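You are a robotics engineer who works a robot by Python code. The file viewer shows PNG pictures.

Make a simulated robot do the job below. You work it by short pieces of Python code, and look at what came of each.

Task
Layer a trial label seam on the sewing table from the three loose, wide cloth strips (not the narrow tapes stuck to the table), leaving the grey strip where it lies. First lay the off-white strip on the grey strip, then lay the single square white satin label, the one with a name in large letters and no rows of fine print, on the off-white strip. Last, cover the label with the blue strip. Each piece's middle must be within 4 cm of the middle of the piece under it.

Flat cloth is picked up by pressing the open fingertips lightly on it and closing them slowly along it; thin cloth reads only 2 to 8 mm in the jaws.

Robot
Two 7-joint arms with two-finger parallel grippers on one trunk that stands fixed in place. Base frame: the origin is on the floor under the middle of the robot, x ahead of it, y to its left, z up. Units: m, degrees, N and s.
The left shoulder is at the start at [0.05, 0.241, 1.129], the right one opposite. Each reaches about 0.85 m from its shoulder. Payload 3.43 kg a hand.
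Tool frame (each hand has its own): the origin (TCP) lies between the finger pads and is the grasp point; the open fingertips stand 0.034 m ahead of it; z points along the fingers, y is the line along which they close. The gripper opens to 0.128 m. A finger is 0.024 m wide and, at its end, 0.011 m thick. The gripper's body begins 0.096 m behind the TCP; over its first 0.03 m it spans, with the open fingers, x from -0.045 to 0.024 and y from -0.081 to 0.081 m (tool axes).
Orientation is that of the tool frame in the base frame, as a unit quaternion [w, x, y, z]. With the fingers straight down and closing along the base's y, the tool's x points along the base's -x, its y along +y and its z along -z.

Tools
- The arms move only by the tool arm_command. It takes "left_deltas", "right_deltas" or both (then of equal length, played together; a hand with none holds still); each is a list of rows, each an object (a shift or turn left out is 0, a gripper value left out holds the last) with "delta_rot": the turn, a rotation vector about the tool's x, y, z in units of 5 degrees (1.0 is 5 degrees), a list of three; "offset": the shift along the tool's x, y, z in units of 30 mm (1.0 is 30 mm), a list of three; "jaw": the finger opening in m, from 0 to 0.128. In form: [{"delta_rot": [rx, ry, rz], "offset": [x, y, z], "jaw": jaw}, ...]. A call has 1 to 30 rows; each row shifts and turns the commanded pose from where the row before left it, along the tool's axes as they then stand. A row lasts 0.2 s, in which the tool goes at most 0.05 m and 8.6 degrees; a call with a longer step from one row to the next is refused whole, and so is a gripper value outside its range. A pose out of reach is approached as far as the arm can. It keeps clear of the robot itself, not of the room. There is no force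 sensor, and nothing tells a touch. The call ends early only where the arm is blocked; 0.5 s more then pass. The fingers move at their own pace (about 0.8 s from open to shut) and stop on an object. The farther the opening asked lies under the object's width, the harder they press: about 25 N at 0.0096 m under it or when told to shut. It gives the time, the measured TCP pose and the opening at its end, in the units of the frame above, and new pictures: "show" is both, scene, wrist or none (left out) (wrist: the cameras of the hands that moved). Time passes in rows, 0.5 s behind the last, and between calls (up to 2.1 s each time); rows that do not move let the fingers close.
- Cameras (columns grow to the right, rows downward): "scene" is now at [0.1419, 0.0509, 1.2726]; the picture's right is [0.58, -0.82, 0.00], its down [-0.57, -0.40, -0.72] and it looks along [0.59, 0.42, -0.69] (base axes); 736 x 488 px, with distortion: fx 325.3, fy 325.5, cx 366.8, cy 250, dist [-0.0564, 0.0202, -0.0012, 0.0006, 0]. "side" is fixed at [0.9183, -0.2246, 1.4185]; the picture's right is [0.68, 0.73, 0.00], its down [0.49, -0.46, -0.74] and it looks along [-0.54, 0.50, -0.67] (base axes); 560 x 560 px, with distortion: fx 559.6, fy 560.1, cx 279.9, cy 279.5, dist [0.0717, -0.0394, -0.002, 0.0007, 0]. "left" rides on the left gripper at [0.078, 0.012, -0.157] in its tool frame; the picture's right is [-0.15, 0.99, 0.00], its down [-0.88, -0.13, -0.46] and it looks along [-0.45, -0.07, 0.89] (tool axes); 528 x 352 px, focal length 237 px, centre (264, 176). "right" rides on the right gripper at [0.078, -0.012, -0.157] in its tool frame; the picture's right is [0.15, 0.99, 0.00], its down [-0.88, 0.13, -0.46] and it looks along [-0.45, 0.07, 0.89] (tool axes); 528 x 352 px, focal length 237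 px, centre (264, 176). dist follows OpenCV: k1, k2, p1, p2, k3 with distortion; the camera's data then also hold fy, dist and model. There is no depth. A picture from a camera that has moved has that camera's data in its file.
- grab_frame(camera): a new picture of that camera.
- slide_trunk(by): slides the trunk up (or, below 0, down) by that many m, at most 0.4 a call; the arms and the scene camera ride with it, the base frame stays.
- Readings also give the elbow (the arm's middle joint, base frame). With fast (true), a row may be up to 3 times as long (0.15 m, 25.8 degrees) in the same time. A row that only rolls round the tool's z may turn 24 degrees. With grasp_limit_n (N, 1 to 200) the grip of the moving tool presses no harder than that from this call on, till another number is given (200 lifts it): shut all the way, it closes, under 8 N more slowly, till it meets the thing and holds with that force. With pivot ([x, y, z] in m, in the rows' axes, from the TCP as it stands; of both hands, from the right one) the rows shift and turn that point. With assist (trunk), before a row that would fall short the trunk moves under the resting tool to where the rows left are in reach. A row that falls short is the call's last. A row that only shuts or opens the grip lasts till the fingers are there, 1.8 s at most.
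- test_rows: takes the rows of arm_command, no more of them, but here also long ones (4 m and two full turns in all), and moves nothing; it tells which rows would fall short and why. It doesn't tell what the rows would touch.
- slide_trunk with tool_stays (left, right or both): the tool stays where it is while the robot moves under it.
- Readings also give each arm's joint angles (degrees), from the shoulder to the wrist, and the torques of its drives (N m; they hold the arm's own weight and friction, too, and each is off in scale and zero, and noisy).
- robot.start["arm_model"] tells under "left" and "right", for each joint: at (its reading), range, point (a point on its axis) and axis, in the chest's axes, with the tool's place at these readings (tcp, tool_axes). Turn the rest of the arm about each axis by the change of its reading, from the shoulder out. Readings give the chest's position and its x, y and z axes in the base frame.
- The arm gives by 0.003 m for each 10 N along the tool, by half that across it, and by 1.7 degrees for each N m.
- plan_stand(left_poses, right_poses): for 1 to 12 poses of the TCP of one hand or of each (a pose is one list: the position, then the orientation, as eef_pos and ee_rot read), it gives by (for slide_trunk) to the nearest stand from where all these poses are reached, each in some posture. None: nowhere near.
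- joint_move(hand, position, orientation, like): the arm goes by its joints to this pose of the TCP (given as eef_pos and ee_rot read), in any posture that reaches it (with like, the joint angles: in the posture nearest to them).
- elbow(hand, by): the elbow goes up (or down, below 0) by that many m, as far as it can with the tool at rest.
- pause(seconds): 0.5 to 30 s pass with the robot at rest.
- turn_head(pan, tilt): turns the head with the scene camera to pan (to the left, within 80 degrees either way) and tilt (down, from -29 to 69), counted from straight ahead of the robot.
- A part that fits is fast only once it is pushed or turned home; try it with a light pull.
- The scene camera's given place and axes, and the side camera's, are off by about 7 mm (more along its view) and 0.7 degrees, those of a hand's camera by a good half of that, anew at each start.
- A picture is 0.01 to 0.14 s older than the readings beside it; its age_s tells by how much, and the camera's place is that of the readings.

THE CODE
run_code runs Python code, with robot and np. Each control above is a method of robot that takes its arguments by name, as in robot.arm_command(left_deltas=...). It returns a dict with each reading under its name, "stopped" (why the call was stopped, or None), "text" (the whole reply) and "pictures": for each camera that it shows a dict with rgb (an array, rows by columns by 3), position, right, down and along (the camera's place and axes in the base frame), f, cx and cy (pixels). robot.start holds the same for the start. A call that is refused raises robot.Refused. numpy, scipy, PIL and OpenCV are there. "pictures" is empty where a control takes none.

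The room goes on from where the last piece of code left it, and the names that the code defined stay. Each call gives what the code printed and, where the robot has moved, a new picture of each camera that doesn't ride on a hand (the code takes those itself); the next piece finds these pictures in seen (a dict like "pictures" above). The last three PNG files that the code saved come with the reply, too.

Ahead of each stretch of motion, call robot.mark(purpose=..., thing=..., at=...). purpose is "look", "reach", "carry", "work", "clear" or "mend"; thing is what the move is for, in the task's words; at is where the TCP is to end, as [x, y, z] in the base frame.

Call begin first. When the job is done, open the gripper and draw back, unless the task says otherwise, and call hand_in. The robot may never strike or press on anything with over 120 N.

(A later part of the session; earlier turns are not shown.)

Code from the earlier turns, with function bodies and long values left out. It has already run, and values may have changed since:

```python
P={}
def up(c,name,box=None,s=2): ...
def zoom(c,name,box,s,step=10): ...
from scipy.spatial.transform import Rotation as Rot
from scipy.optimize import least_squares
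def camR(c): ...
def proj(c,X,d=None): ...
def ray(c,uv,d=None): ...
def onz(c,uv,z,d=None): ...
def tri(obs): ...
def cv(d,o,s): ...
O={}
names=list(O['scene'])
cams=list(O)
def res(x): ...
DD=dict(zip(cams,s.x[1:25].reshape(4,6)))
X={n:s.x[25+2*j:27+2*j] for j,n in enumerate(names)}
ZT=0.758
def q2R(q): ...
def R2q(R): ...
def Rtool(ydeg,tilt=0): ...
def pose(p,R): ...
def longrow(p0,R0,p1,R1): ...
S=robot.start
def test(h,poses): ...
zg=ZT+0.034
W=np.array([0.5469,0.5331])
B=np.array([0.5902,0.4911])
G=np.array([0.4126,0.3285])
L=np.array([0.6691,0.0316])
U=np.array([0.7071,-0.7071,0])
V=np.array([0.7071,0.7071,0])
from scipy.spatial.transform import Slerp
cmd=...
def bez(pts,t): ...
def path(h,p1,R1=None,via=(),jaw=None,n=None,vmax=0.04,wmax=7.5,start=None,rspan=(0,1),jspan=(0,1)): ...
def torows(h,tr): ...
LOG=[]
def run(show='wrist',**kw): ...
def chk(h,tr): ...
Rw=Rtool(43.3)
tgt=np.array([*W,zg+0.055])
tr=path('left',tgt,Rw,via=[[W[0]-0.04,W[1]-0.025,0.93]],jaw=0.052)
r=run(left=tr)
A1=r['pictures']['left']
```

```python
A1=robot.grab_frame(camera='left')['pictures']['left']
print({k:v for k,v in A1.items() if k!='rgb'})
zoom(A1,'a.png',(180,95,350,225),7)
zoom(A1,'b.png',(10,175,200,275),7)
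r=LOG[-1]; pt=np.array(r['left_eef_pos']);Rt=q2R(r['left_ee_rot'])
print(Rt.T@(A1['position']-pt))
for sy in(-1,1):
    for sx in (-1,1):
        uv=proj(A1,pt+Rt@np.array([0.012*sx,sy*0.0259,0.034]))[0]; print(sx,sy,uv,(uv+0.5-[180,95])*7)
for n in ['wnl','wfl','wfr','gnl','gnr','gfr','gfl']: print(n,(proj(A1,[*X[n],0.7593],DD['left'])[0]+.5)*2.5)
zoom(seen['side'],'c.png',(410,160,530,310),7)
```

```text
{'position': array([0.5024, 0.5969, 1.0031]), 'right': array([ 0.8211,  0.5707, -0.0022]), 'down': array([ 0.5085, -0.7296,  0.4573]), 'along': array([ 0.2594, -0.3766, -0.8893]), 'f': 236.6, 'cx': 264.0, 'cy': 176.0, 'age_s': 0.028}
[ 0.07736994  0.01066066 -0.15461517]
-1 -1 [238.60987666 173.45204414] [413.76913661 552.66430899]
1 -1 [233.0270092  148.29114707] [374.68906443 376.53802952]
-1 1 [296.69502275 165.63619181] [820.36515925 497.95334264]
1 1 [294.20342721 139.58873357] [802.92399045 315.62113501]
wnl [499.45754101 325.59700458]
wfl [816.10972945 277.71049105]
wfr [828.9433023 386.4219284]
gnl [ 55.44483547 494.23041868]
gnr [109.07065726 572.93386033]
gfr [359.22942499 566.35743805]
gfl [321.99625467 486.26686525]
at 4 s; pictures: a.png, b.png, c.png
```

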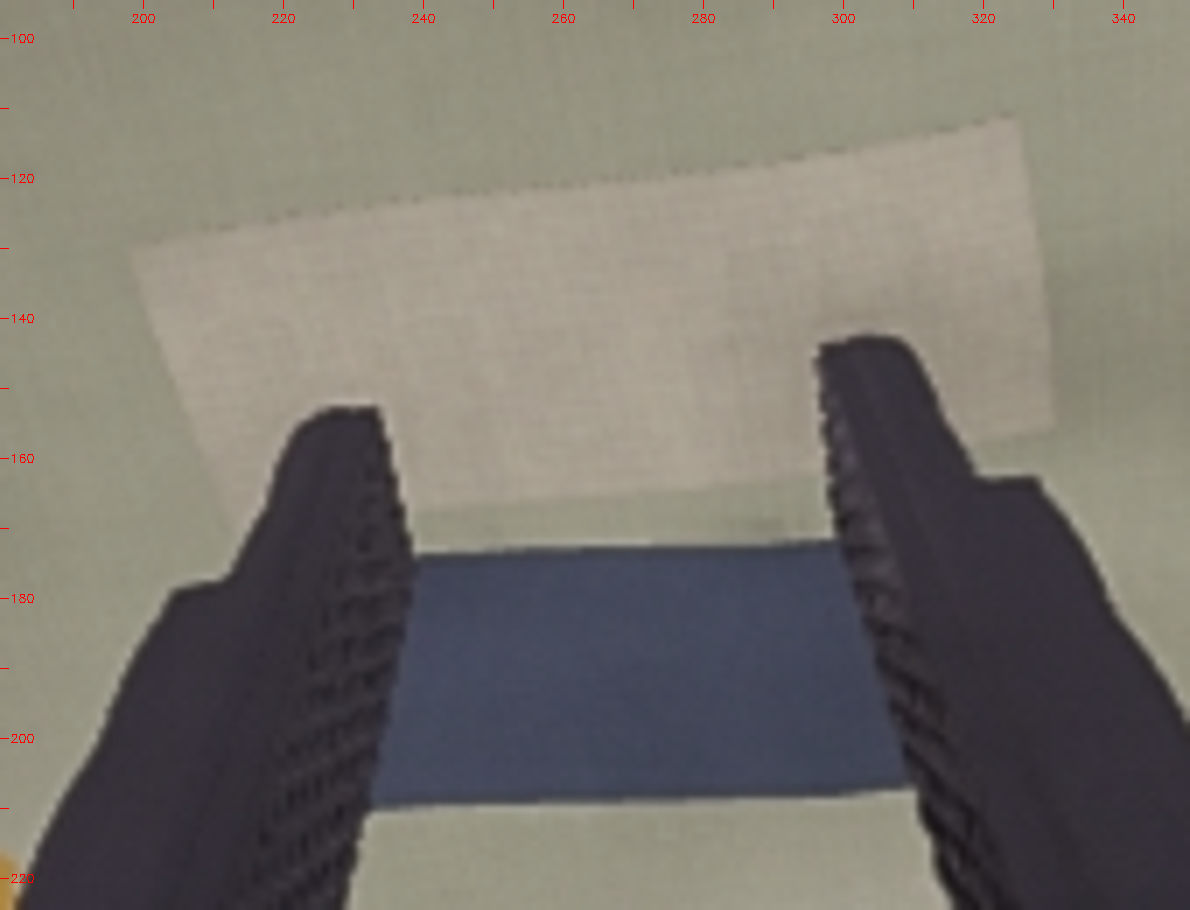

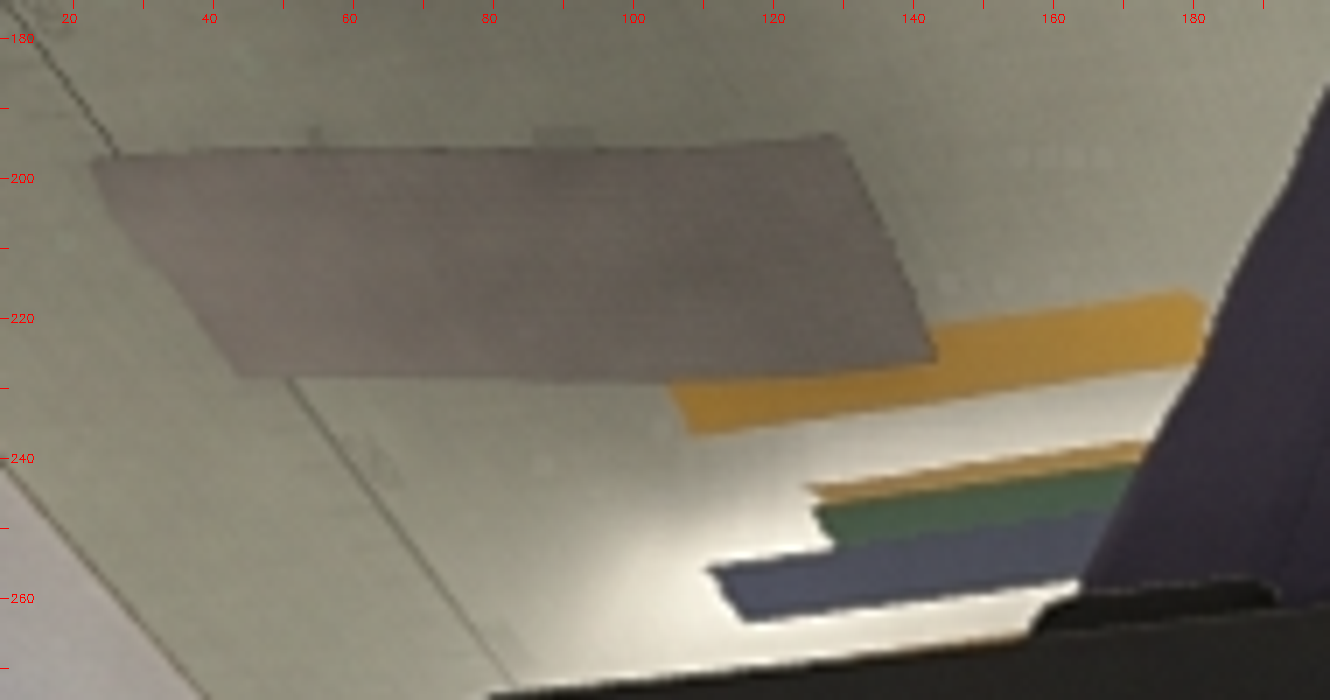

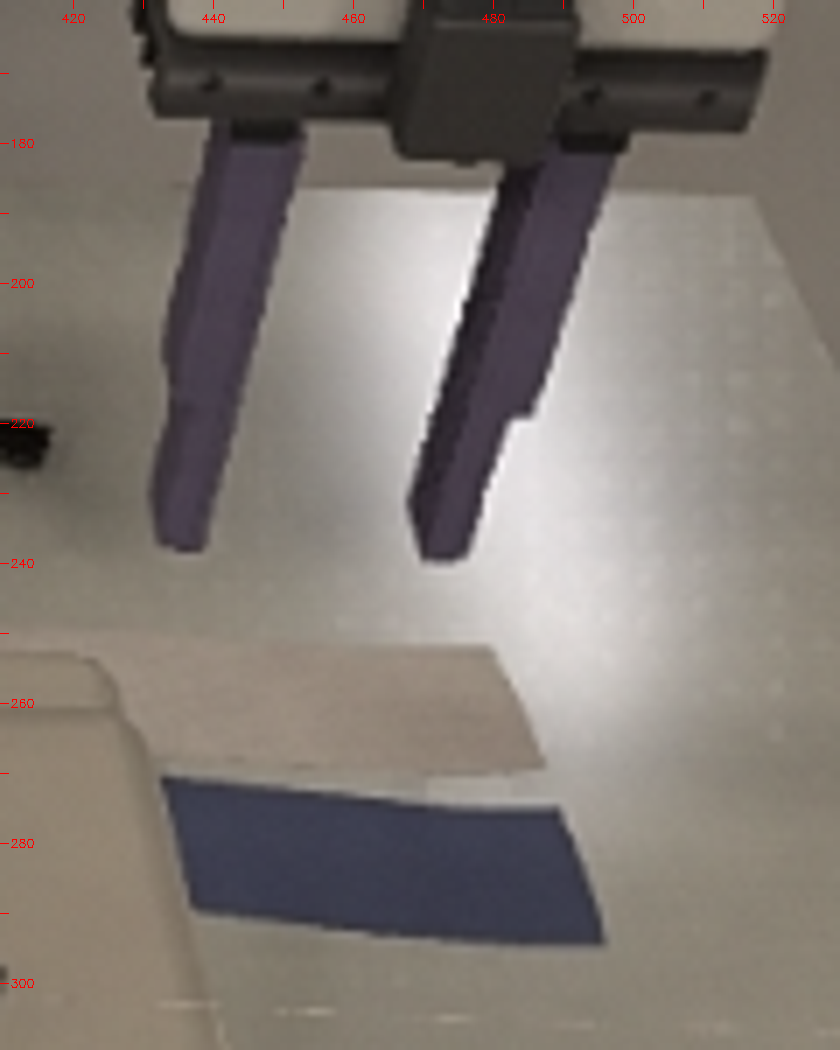

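```python
views=[(c,P[c],dict(O[c])) for c in O]
o=cv(dict(wnl=(128,249),wfl=(1017,113),wfr=(1057,427)),(180,95),7); o.update(cv(dict(gnl=(89,160),gnr=(241,376),gfr=(938,360),gfl=(839,135)),(10,175),7))
views.append(('left',A1,o))
fixed=[]  # (cam, pic, X, uv, sigma)
for sy,uv in((-1,(378,408)),(1,(820,345))):
    fixed.append(('left',A1,pt+Rt@np.array([0.011,sy*0.0259,0.034]),np.array(uv)/7+[180,95]-.5,1.2))
for sy,uv in((-1,(203,552)),(1,(423,560))):
    fixed.append(('side',P['side'],pt+Rt@np.array([-0.011,sy*0.0259,0.034]),np.array(uv)/7+[410,160]-.5,1.0))
def fit():
    global DD,X
    def res(x):
        z=x[0]; D=dict(zip(cams,x[1:25].reshape(4,6))); XY=x[25:].reshape(-1,2); r=[]
        for c in cams:
            sp,sr=(0.005,0.008) if c in('scene','side') else (0.003,0.0045)
            r+=list(D[c][:3]/sp)+list(D[c][3:]/sr)
        for c,pic,o in views:
            for n,uv in o.items():
                j=names.index(n); r+=list((proj(pic,[*XY[j],z],D[c])[0]-uv)/0.6)
        for c,pic,Xp,uv,sg in fixed: r+=list((proj(pic,Xp,D[c])[0]-uv)/sg)
        return np.array(r)
    x0=np.r_[0.758,np.zeros(24),np.array([X[n][:2] for n in names]).ravel()]
    s=least_squares(res,x0,loss='soft_l1'); cov=np.linalg.inv(s.jac.T@s.jac)
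    print('z',s.x[0],np.sqrt(cov[0,0]),s.cost,s.fun[-8:].round(1)); DD=dict(zip(cams,s.x[1:25].reshape(4,6))); print({k:v.round(4) for k,v in DD.items()})
    X={n:s.x[25+2*j:27+2*j] for j,n in enumerate(names)}
    for p in 'gwb':
        c=np.mean([X[p+k] for k in('nl','nr','fr','fl')],0); L_=(X[p+'fl']+X[p+'fr']-X[p+'nl']-X[p+'nr'])/2; W_=(X[p+'fl']+X[p+'nl']-X[p+'fr']-X[p+'nr'])/2
        print(p,c,np.linalg.norm(L_),np.degrees(np.arctan2(L_[1],L_[0])),np.linalg.norm(W_))
    print('label',np.mean([X['l%d'%i] for i in(1,2,3,4)],0))
fit()
```

```text
z 0.7622015531852141 0.0012521461236123324 19.96049041031333 [ 1.3  0.1 -0.5  0.3  0.5  0.  -0.3 -0. ]
{'scene': array([ 0.0021, -0.0045,  0.0017, -0.0006,  0.0007,  0.0074]), 'side': array([-0.0001, -0.0006,  0.0016,  0.0043, -0.0006,  0.0015]), 'right': array([ 0.0015,  0.0057,  0.0007, -0.0033, -0.0021, -0.0002]), 'left': array([ 0.0001, -0.0025,  0.    ,  0.0021, -0.0076,  0.0006])}
g [0.41444354 0.32769131] 0.13064509117340337 36.783388749730626 0.04827365467757966
w [0.54782035 0.5303836 ] 0.1308954985579034 43.04502949194467 0.04797677119386799
b [0.59107722 0.48890037] 0.13026371749276017 39.31517812959236 0.04843005357721185
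label [0.66933915 0.03175245]
at 4 s; pictures: none, as the robot has not moved
```

```python
ZT=0.762; zg=ZT+0.034
a=onz(A1,(262,120.3),ZT,DD['left']);b=onz(A1,(269,164.3),ZT,DD['left']);print((a+b)/2)
W=np.array([0.5478,0.5304]);G=np.array([0.4144,0.3277]);B=np.array([0.5911,0.4889])
tr=path('left',[W[0]-0.0007,W[1]+0.0002,zg-0.003],n=7)
r=run(left=tr)
A2=r['pictures']['left']; zoom(A2,'a.png',(160,80,370,240),6)
```

```text
[0.54838087 0.52968119 0.762     ]
left pos [0.5473, 0.5303, 0.7951] err mm [ 0.2 -0.3  2.1] rot err [ 0.06 -0.15 -0.03] open 0.0517 
  q [67.9, 48.7, -61.8, 42.1, 72.2, -86.7, -56.3] tau [12.24, 2.87, 3.37, 1.9, 0.15, 0.21, 0.08] elbow [0.2561, 0.4618, 1.0533]
t 6.0 stopped None chest [-0.0005, 0.0003, 1.1278] rows 7
at 6 s; pictures: scene, side, a.png
```

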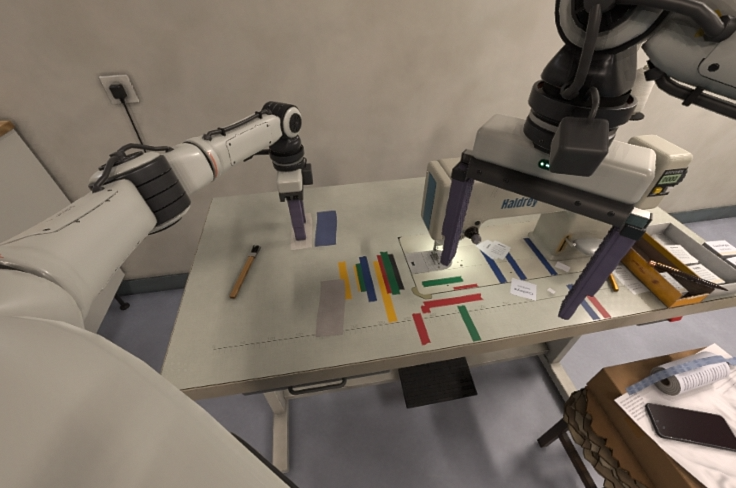

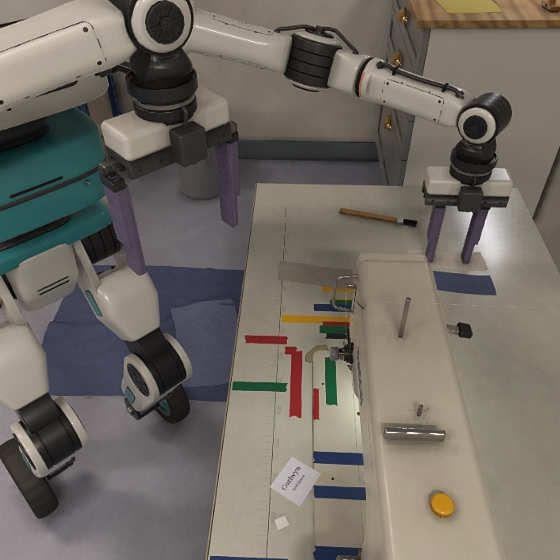

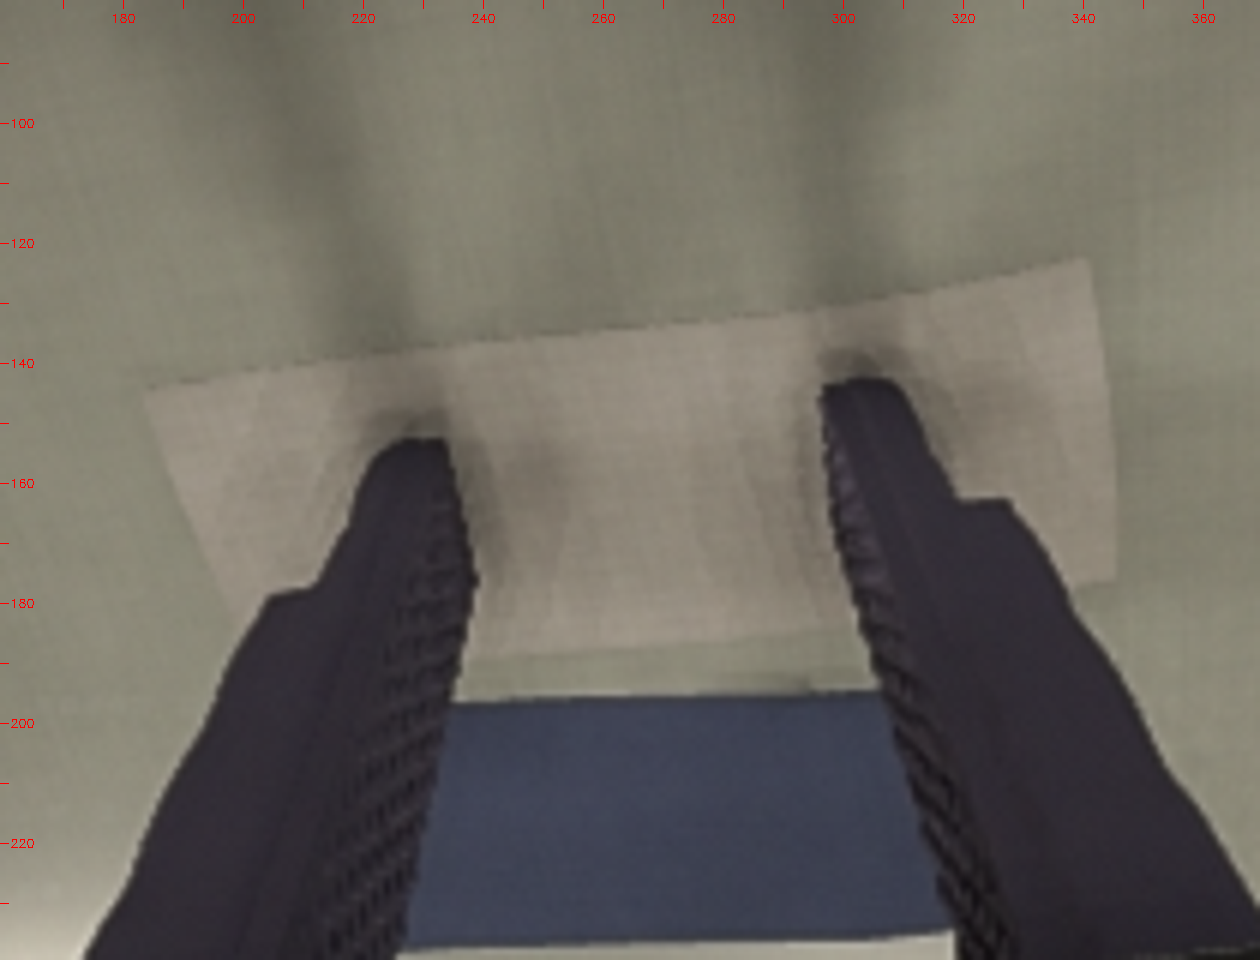

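```python
p,R=cmd['left']
r=run(left=[(p+[0,0,-0.002],R,None)])
A3=r['pictures']['left']; zoom(A3,'a.png',(160,80,370,240),6)
```

```text
left pos [0.5473, 0.5303, 0.7951] err mm [ 0.2 -0.3  4.1] rot err [-0.    0.   -0.03] open 0.0517 
  q [67.9, 48.5, -61.7, 41.8, 72.1, -86.7, -56.4] tau [11.34, 1.76, 2.8, 1.37, 0.38, 0.24, 0.02] elbow [0.2561, 0.4618, 1.0533]
t 6.4 stopped None chest [-0.0, -0.001, 1.1269] rows 1
at 6 s; pictures: scene, side, a.png
```

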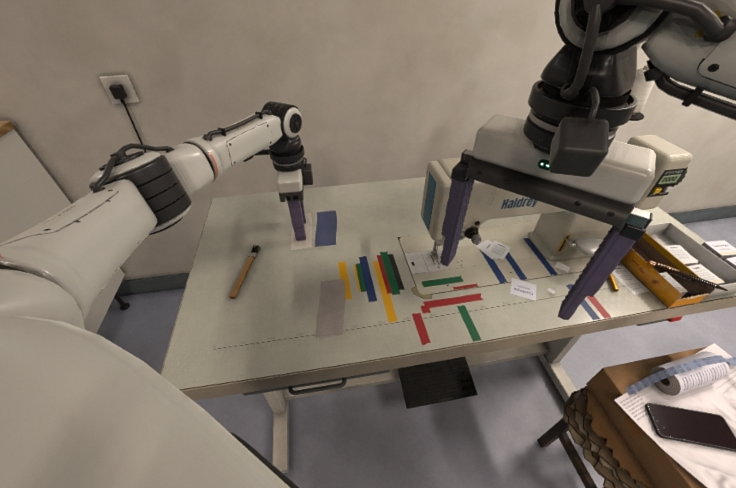

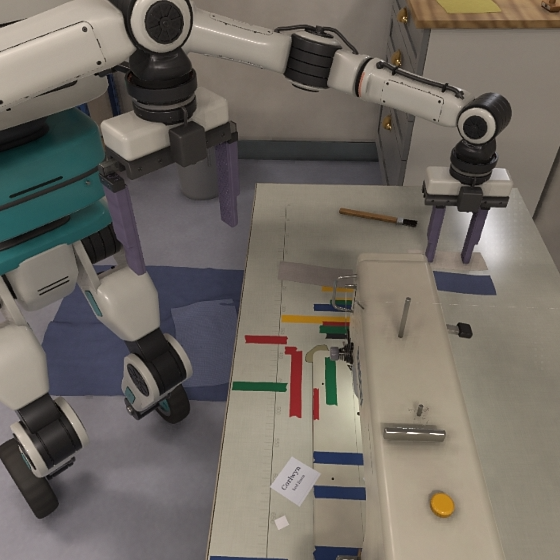

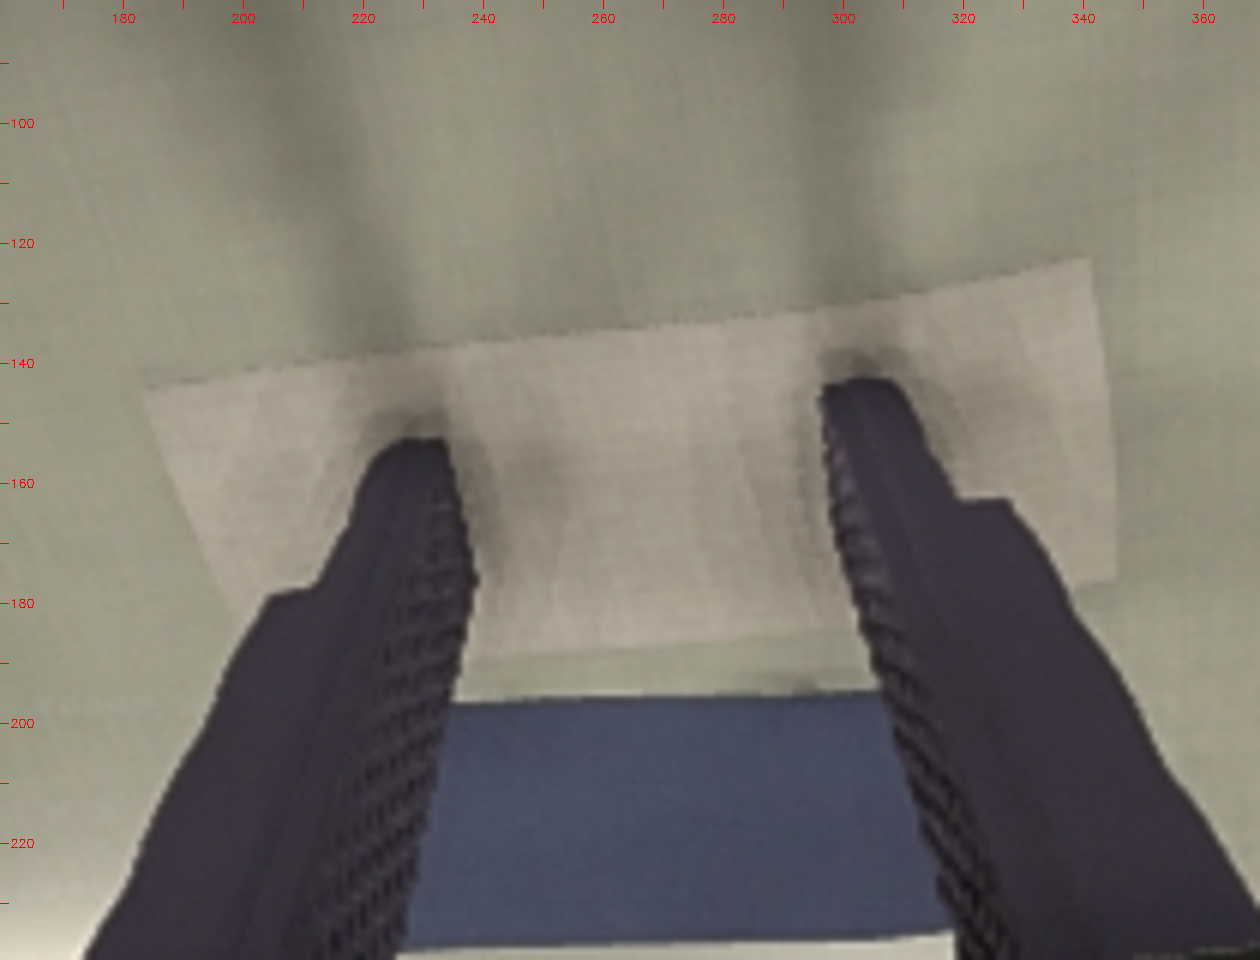

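```python
p,R=cmd['left']
robot.mark(purpose='reach',thing='off-white strip',at=[float(v) for v in (W[0],W[1],0.795)])
js=list(np.linspace(0.052,0,12)[1:])
r=run(left=[(p,R,j) for j in js]+[(p,R,None)])
A4=r['pictures']['left']; zoom(A4,'a.png',(160,80,370,240),6)
sd=robot.grab_frame(camera='side')['pictures']['side']; zoom(sd,'c.png',(410,200,530,310),7)
```

```text
left pos [0.5492, 0.53, 0.7942] err mm [ 2.1 -0.6  3.2] rot err [-0.03 -0.36 -0.39] open 0.0019 
  q [67.8, 48.6, -61.5, 41.9, 72.2, -86.6, -56.2] tau [9.93, 4.17, 2.12, 0.71, -0.12, -0.01, 0.03] elbow [0.2561, 0.4618, 1.0533]
t 11.0 stopped None chest [0.0001, -0.0011, 1.1268] rows 12
at 11 s; pictures: scene, side, a.png, c.png
```

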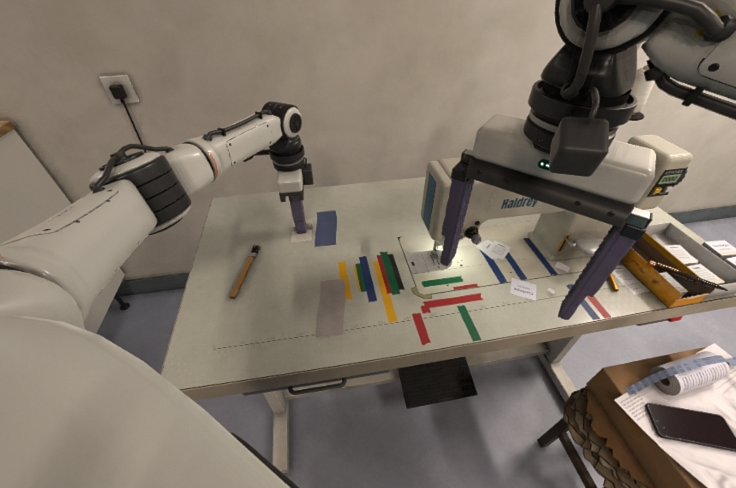

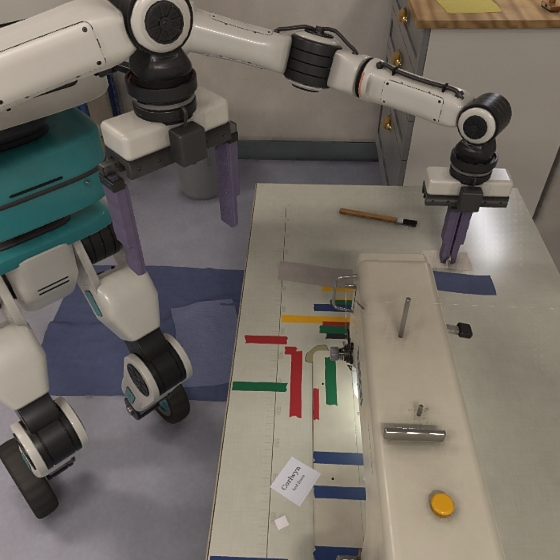

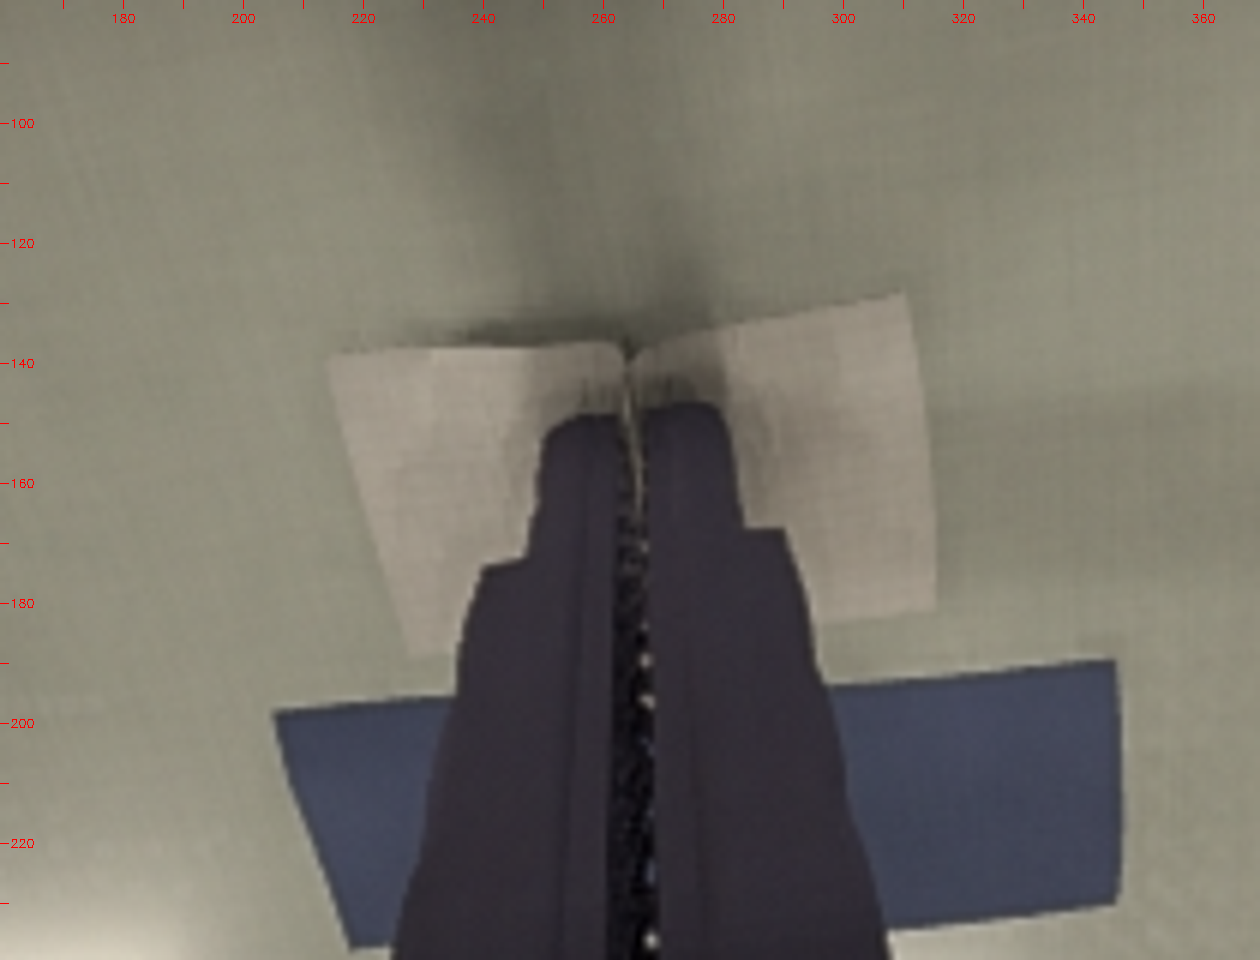

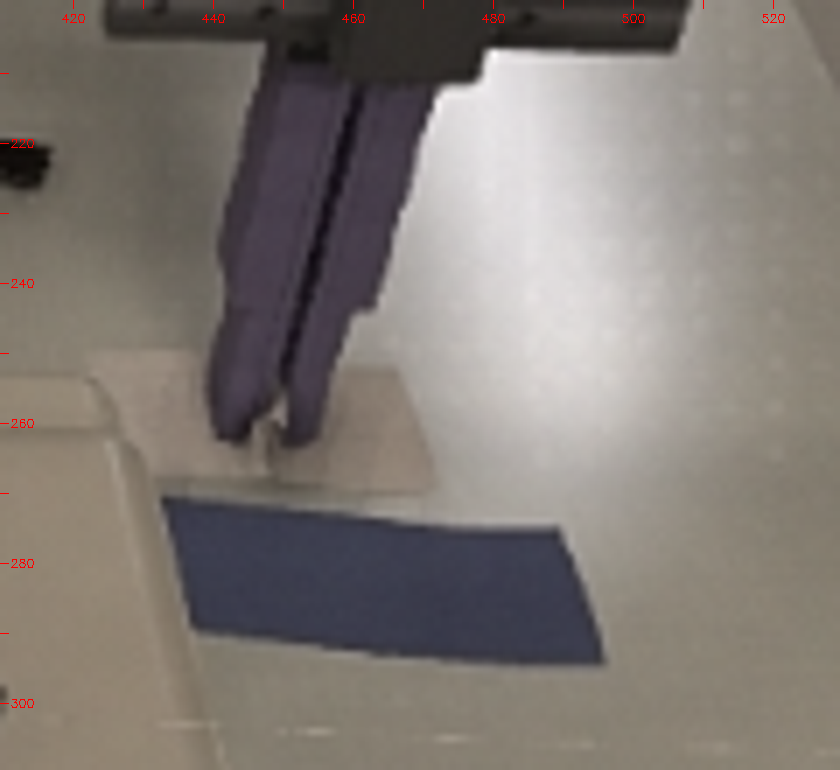

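```python
p,R=cmd['left']
robot.mark(purpose='carry',thing='off-white strip',at=[float(G[0]),float(G[1]),0.797])
Rg=Rtool(36.8)
tr=path('left',[*G,0.845],Rg,via=[[p[0],p[1],0.90],[p[0],p[1],0.88],[*G,0.89]],vmax=0.03,rspan=(0.2,1))
r=run(left=tr)
A5=r['pictures']['left']; zoom(A5,'a.png',(160,80,370,240),6)
sd=robot.grab_frame(camera='side')['pictures']['side']; zoom(sd,'c.png',(260,200,380,310),7)
sc=robot.grab_frame(camera='scene')['pictures']['scene']; zoom(sc,'b.png',(270,220,400,350),7)
```

```text
left pos [0.4148, 0.3289, 0.8447] err mm [ 0.4  1.2 -0.3] rot err [ 0.1  -0.31 -0.38] open 0.0019 
  q [59.0, 65.2, -61.7, 111.1, 78.3, -94.0, -10.5] tau [10.11, 4.37, 6.04, 1.15, 0.0, 0.03, -0.02] elbow [0.1782, 0.5132, 1.06]
t 14.6 stopped None chest [0.0001, -0.001, 1.1297] rows 16
at 15 s; pictures: scene, side, a.png, c.png, b.png
```

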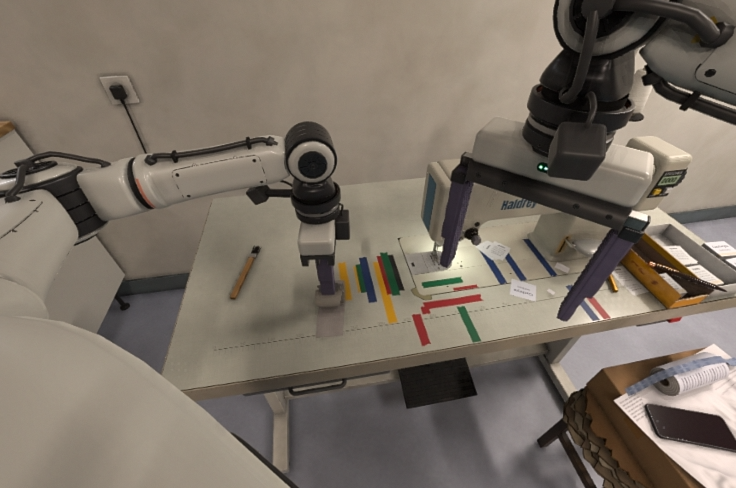

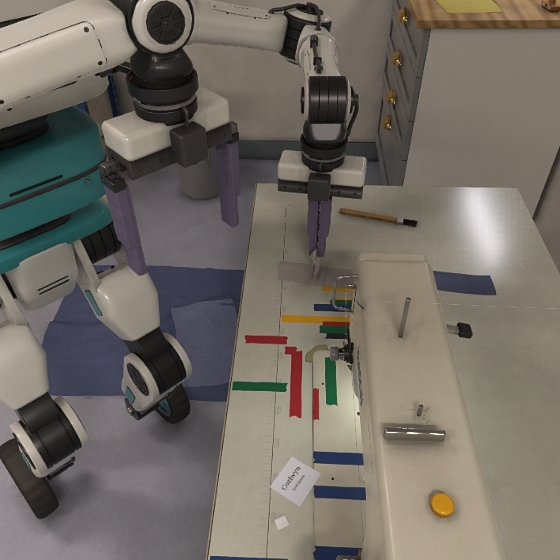

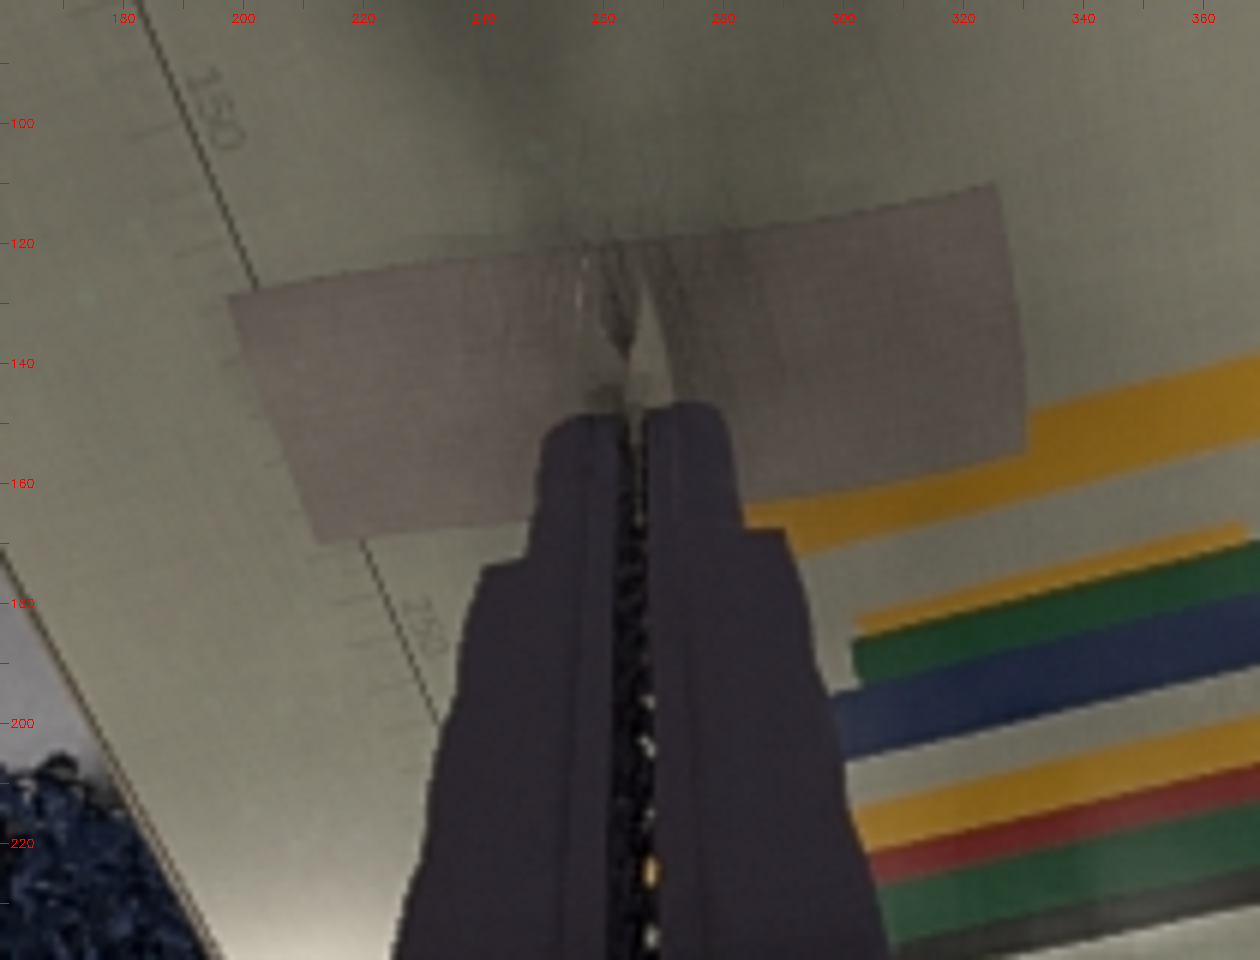

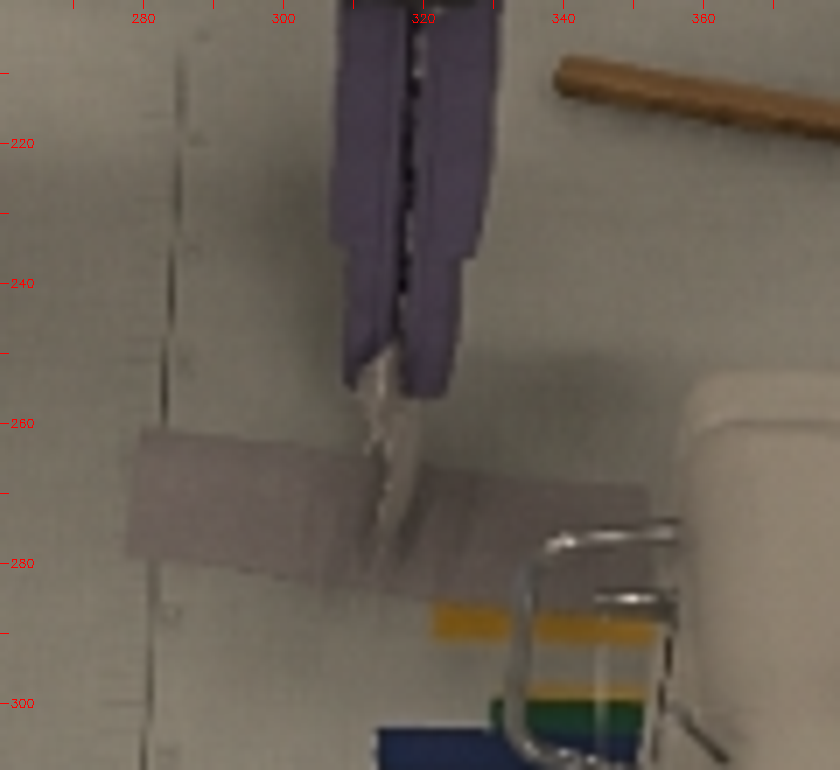

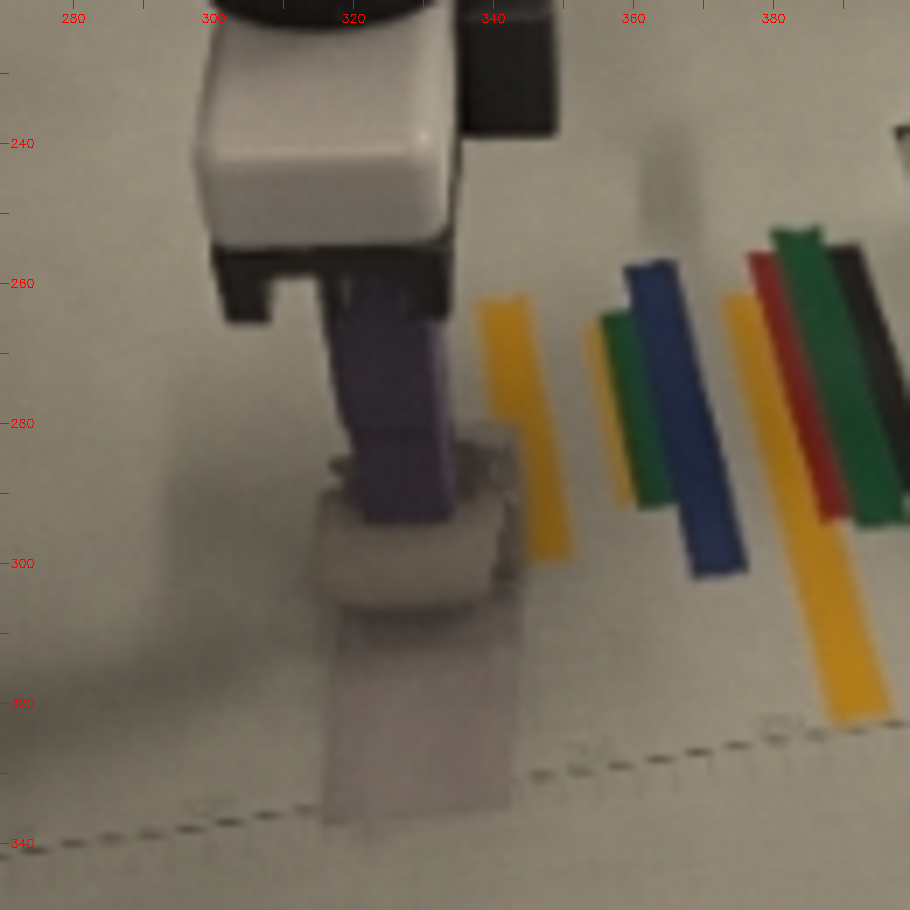

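```python
def enh(c,name,box,s,step=10):
    a=c['rgb'].astype(float); cr=a[box[1]:box[3],box[0]:box[2]]
    lo,hi=np.percentile(cr,1),np.percentile(cr,99.7)
    zoom({'rgb':np.clip((a-lo)/(hi-lo)*255,0,255).astype(np.uint8)},name,box,s,step)
def grab(c): return robot.grab_frame(camera=c)['pictures'][c]
rt=grab('right'); enh(rt,'a.png',(385,50,485,160),9)
enh(grab('left'),'b.png',(235,105,295,170),14)
enh(grab('side'),'c.png',(295,235,340,295),16)
```

```text
at 15 s; pictures: a.png, b.png, c.png
```

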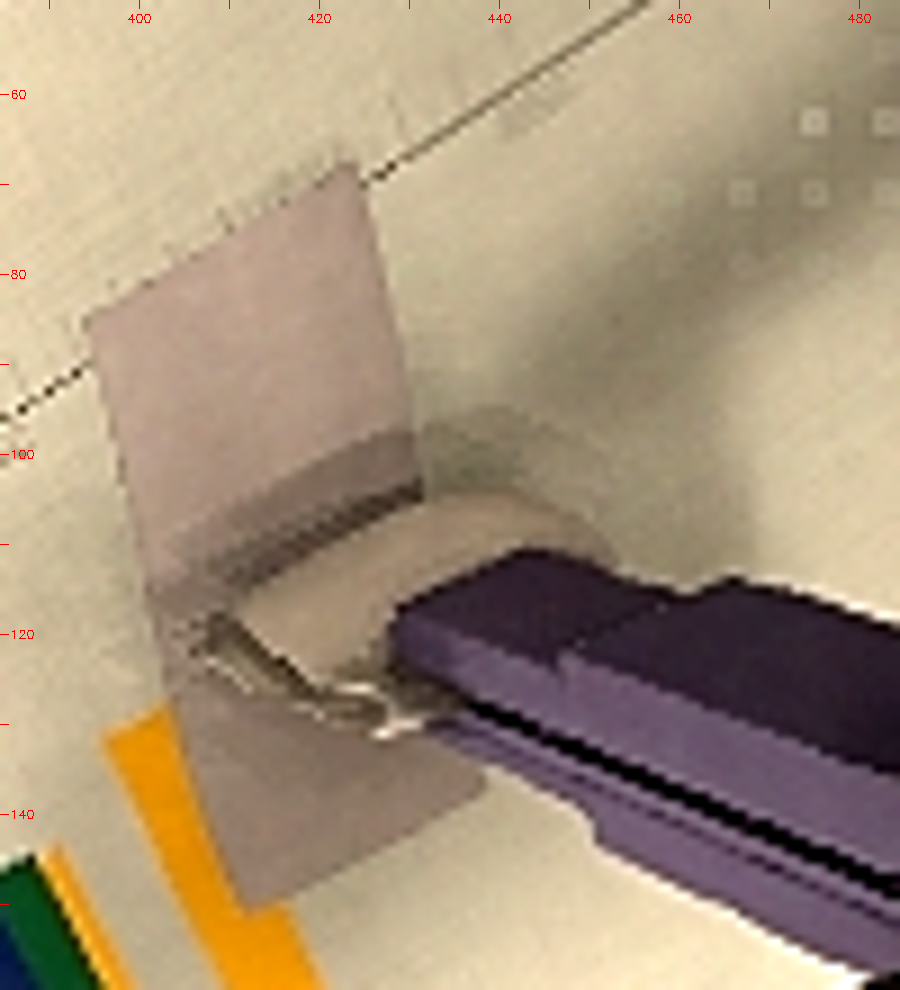

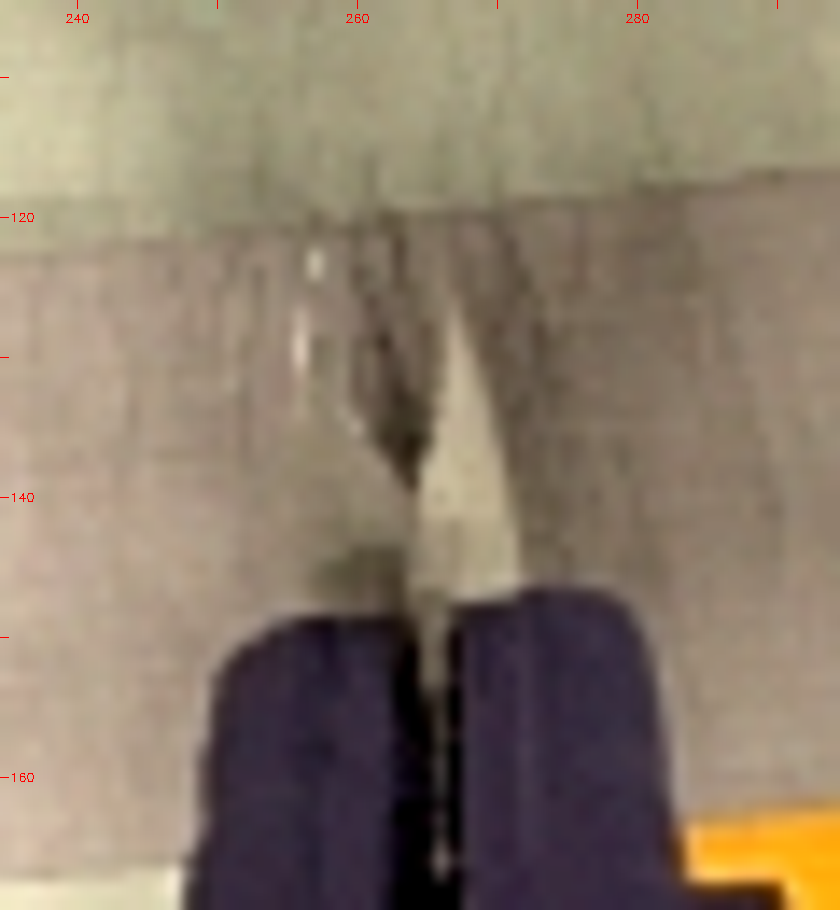

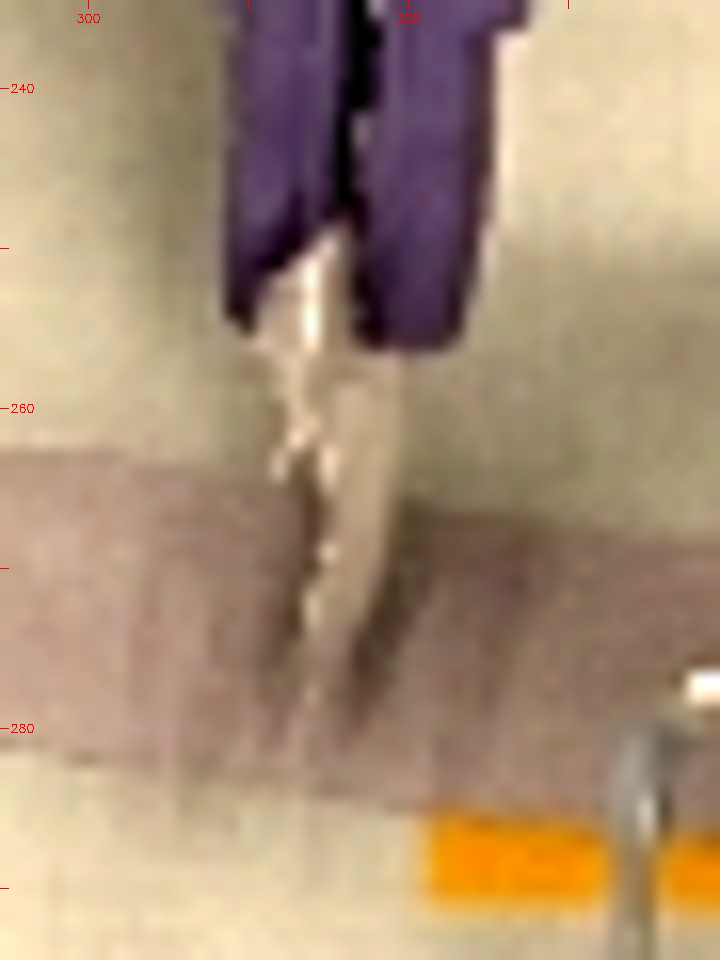

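```python
p,R=cmd['left']
def look(n='',sb=(285,225,355,300)):
    l=grab('left'); s_=grab('side'); rt=grab('right')
    enh(l,'a.png',(205,95,335,195),9); enh(s_,'b.png',sb,12); enh(rt,'c.png',(385,50,485,160),8)
    return l,s_,rt
r=run(left=path('left',[*G,0.822],n=6),show='none')
V6=look()
```

```text
left pos [0.4167, 0.3278, 0.8216] err mm [ 2.3  0.1 -0.4] rot err [-0.   -0.26 -0.38] open 0.0019 
  q [56.5, 64.9, -62.8, 110.2, 76.1, -91.1, -11.0] tau [9.58, 4.4, 6.02, 1.15, -0.04, 0.03, 0.03] elbow [0.1778, 0.5113, 1.0553]
t 16.1 stopped None chest [0.0001, -0.001, 1.1297] rows 6
at 16 s; pictures: scene, side, a.png, b.png, c.png
```

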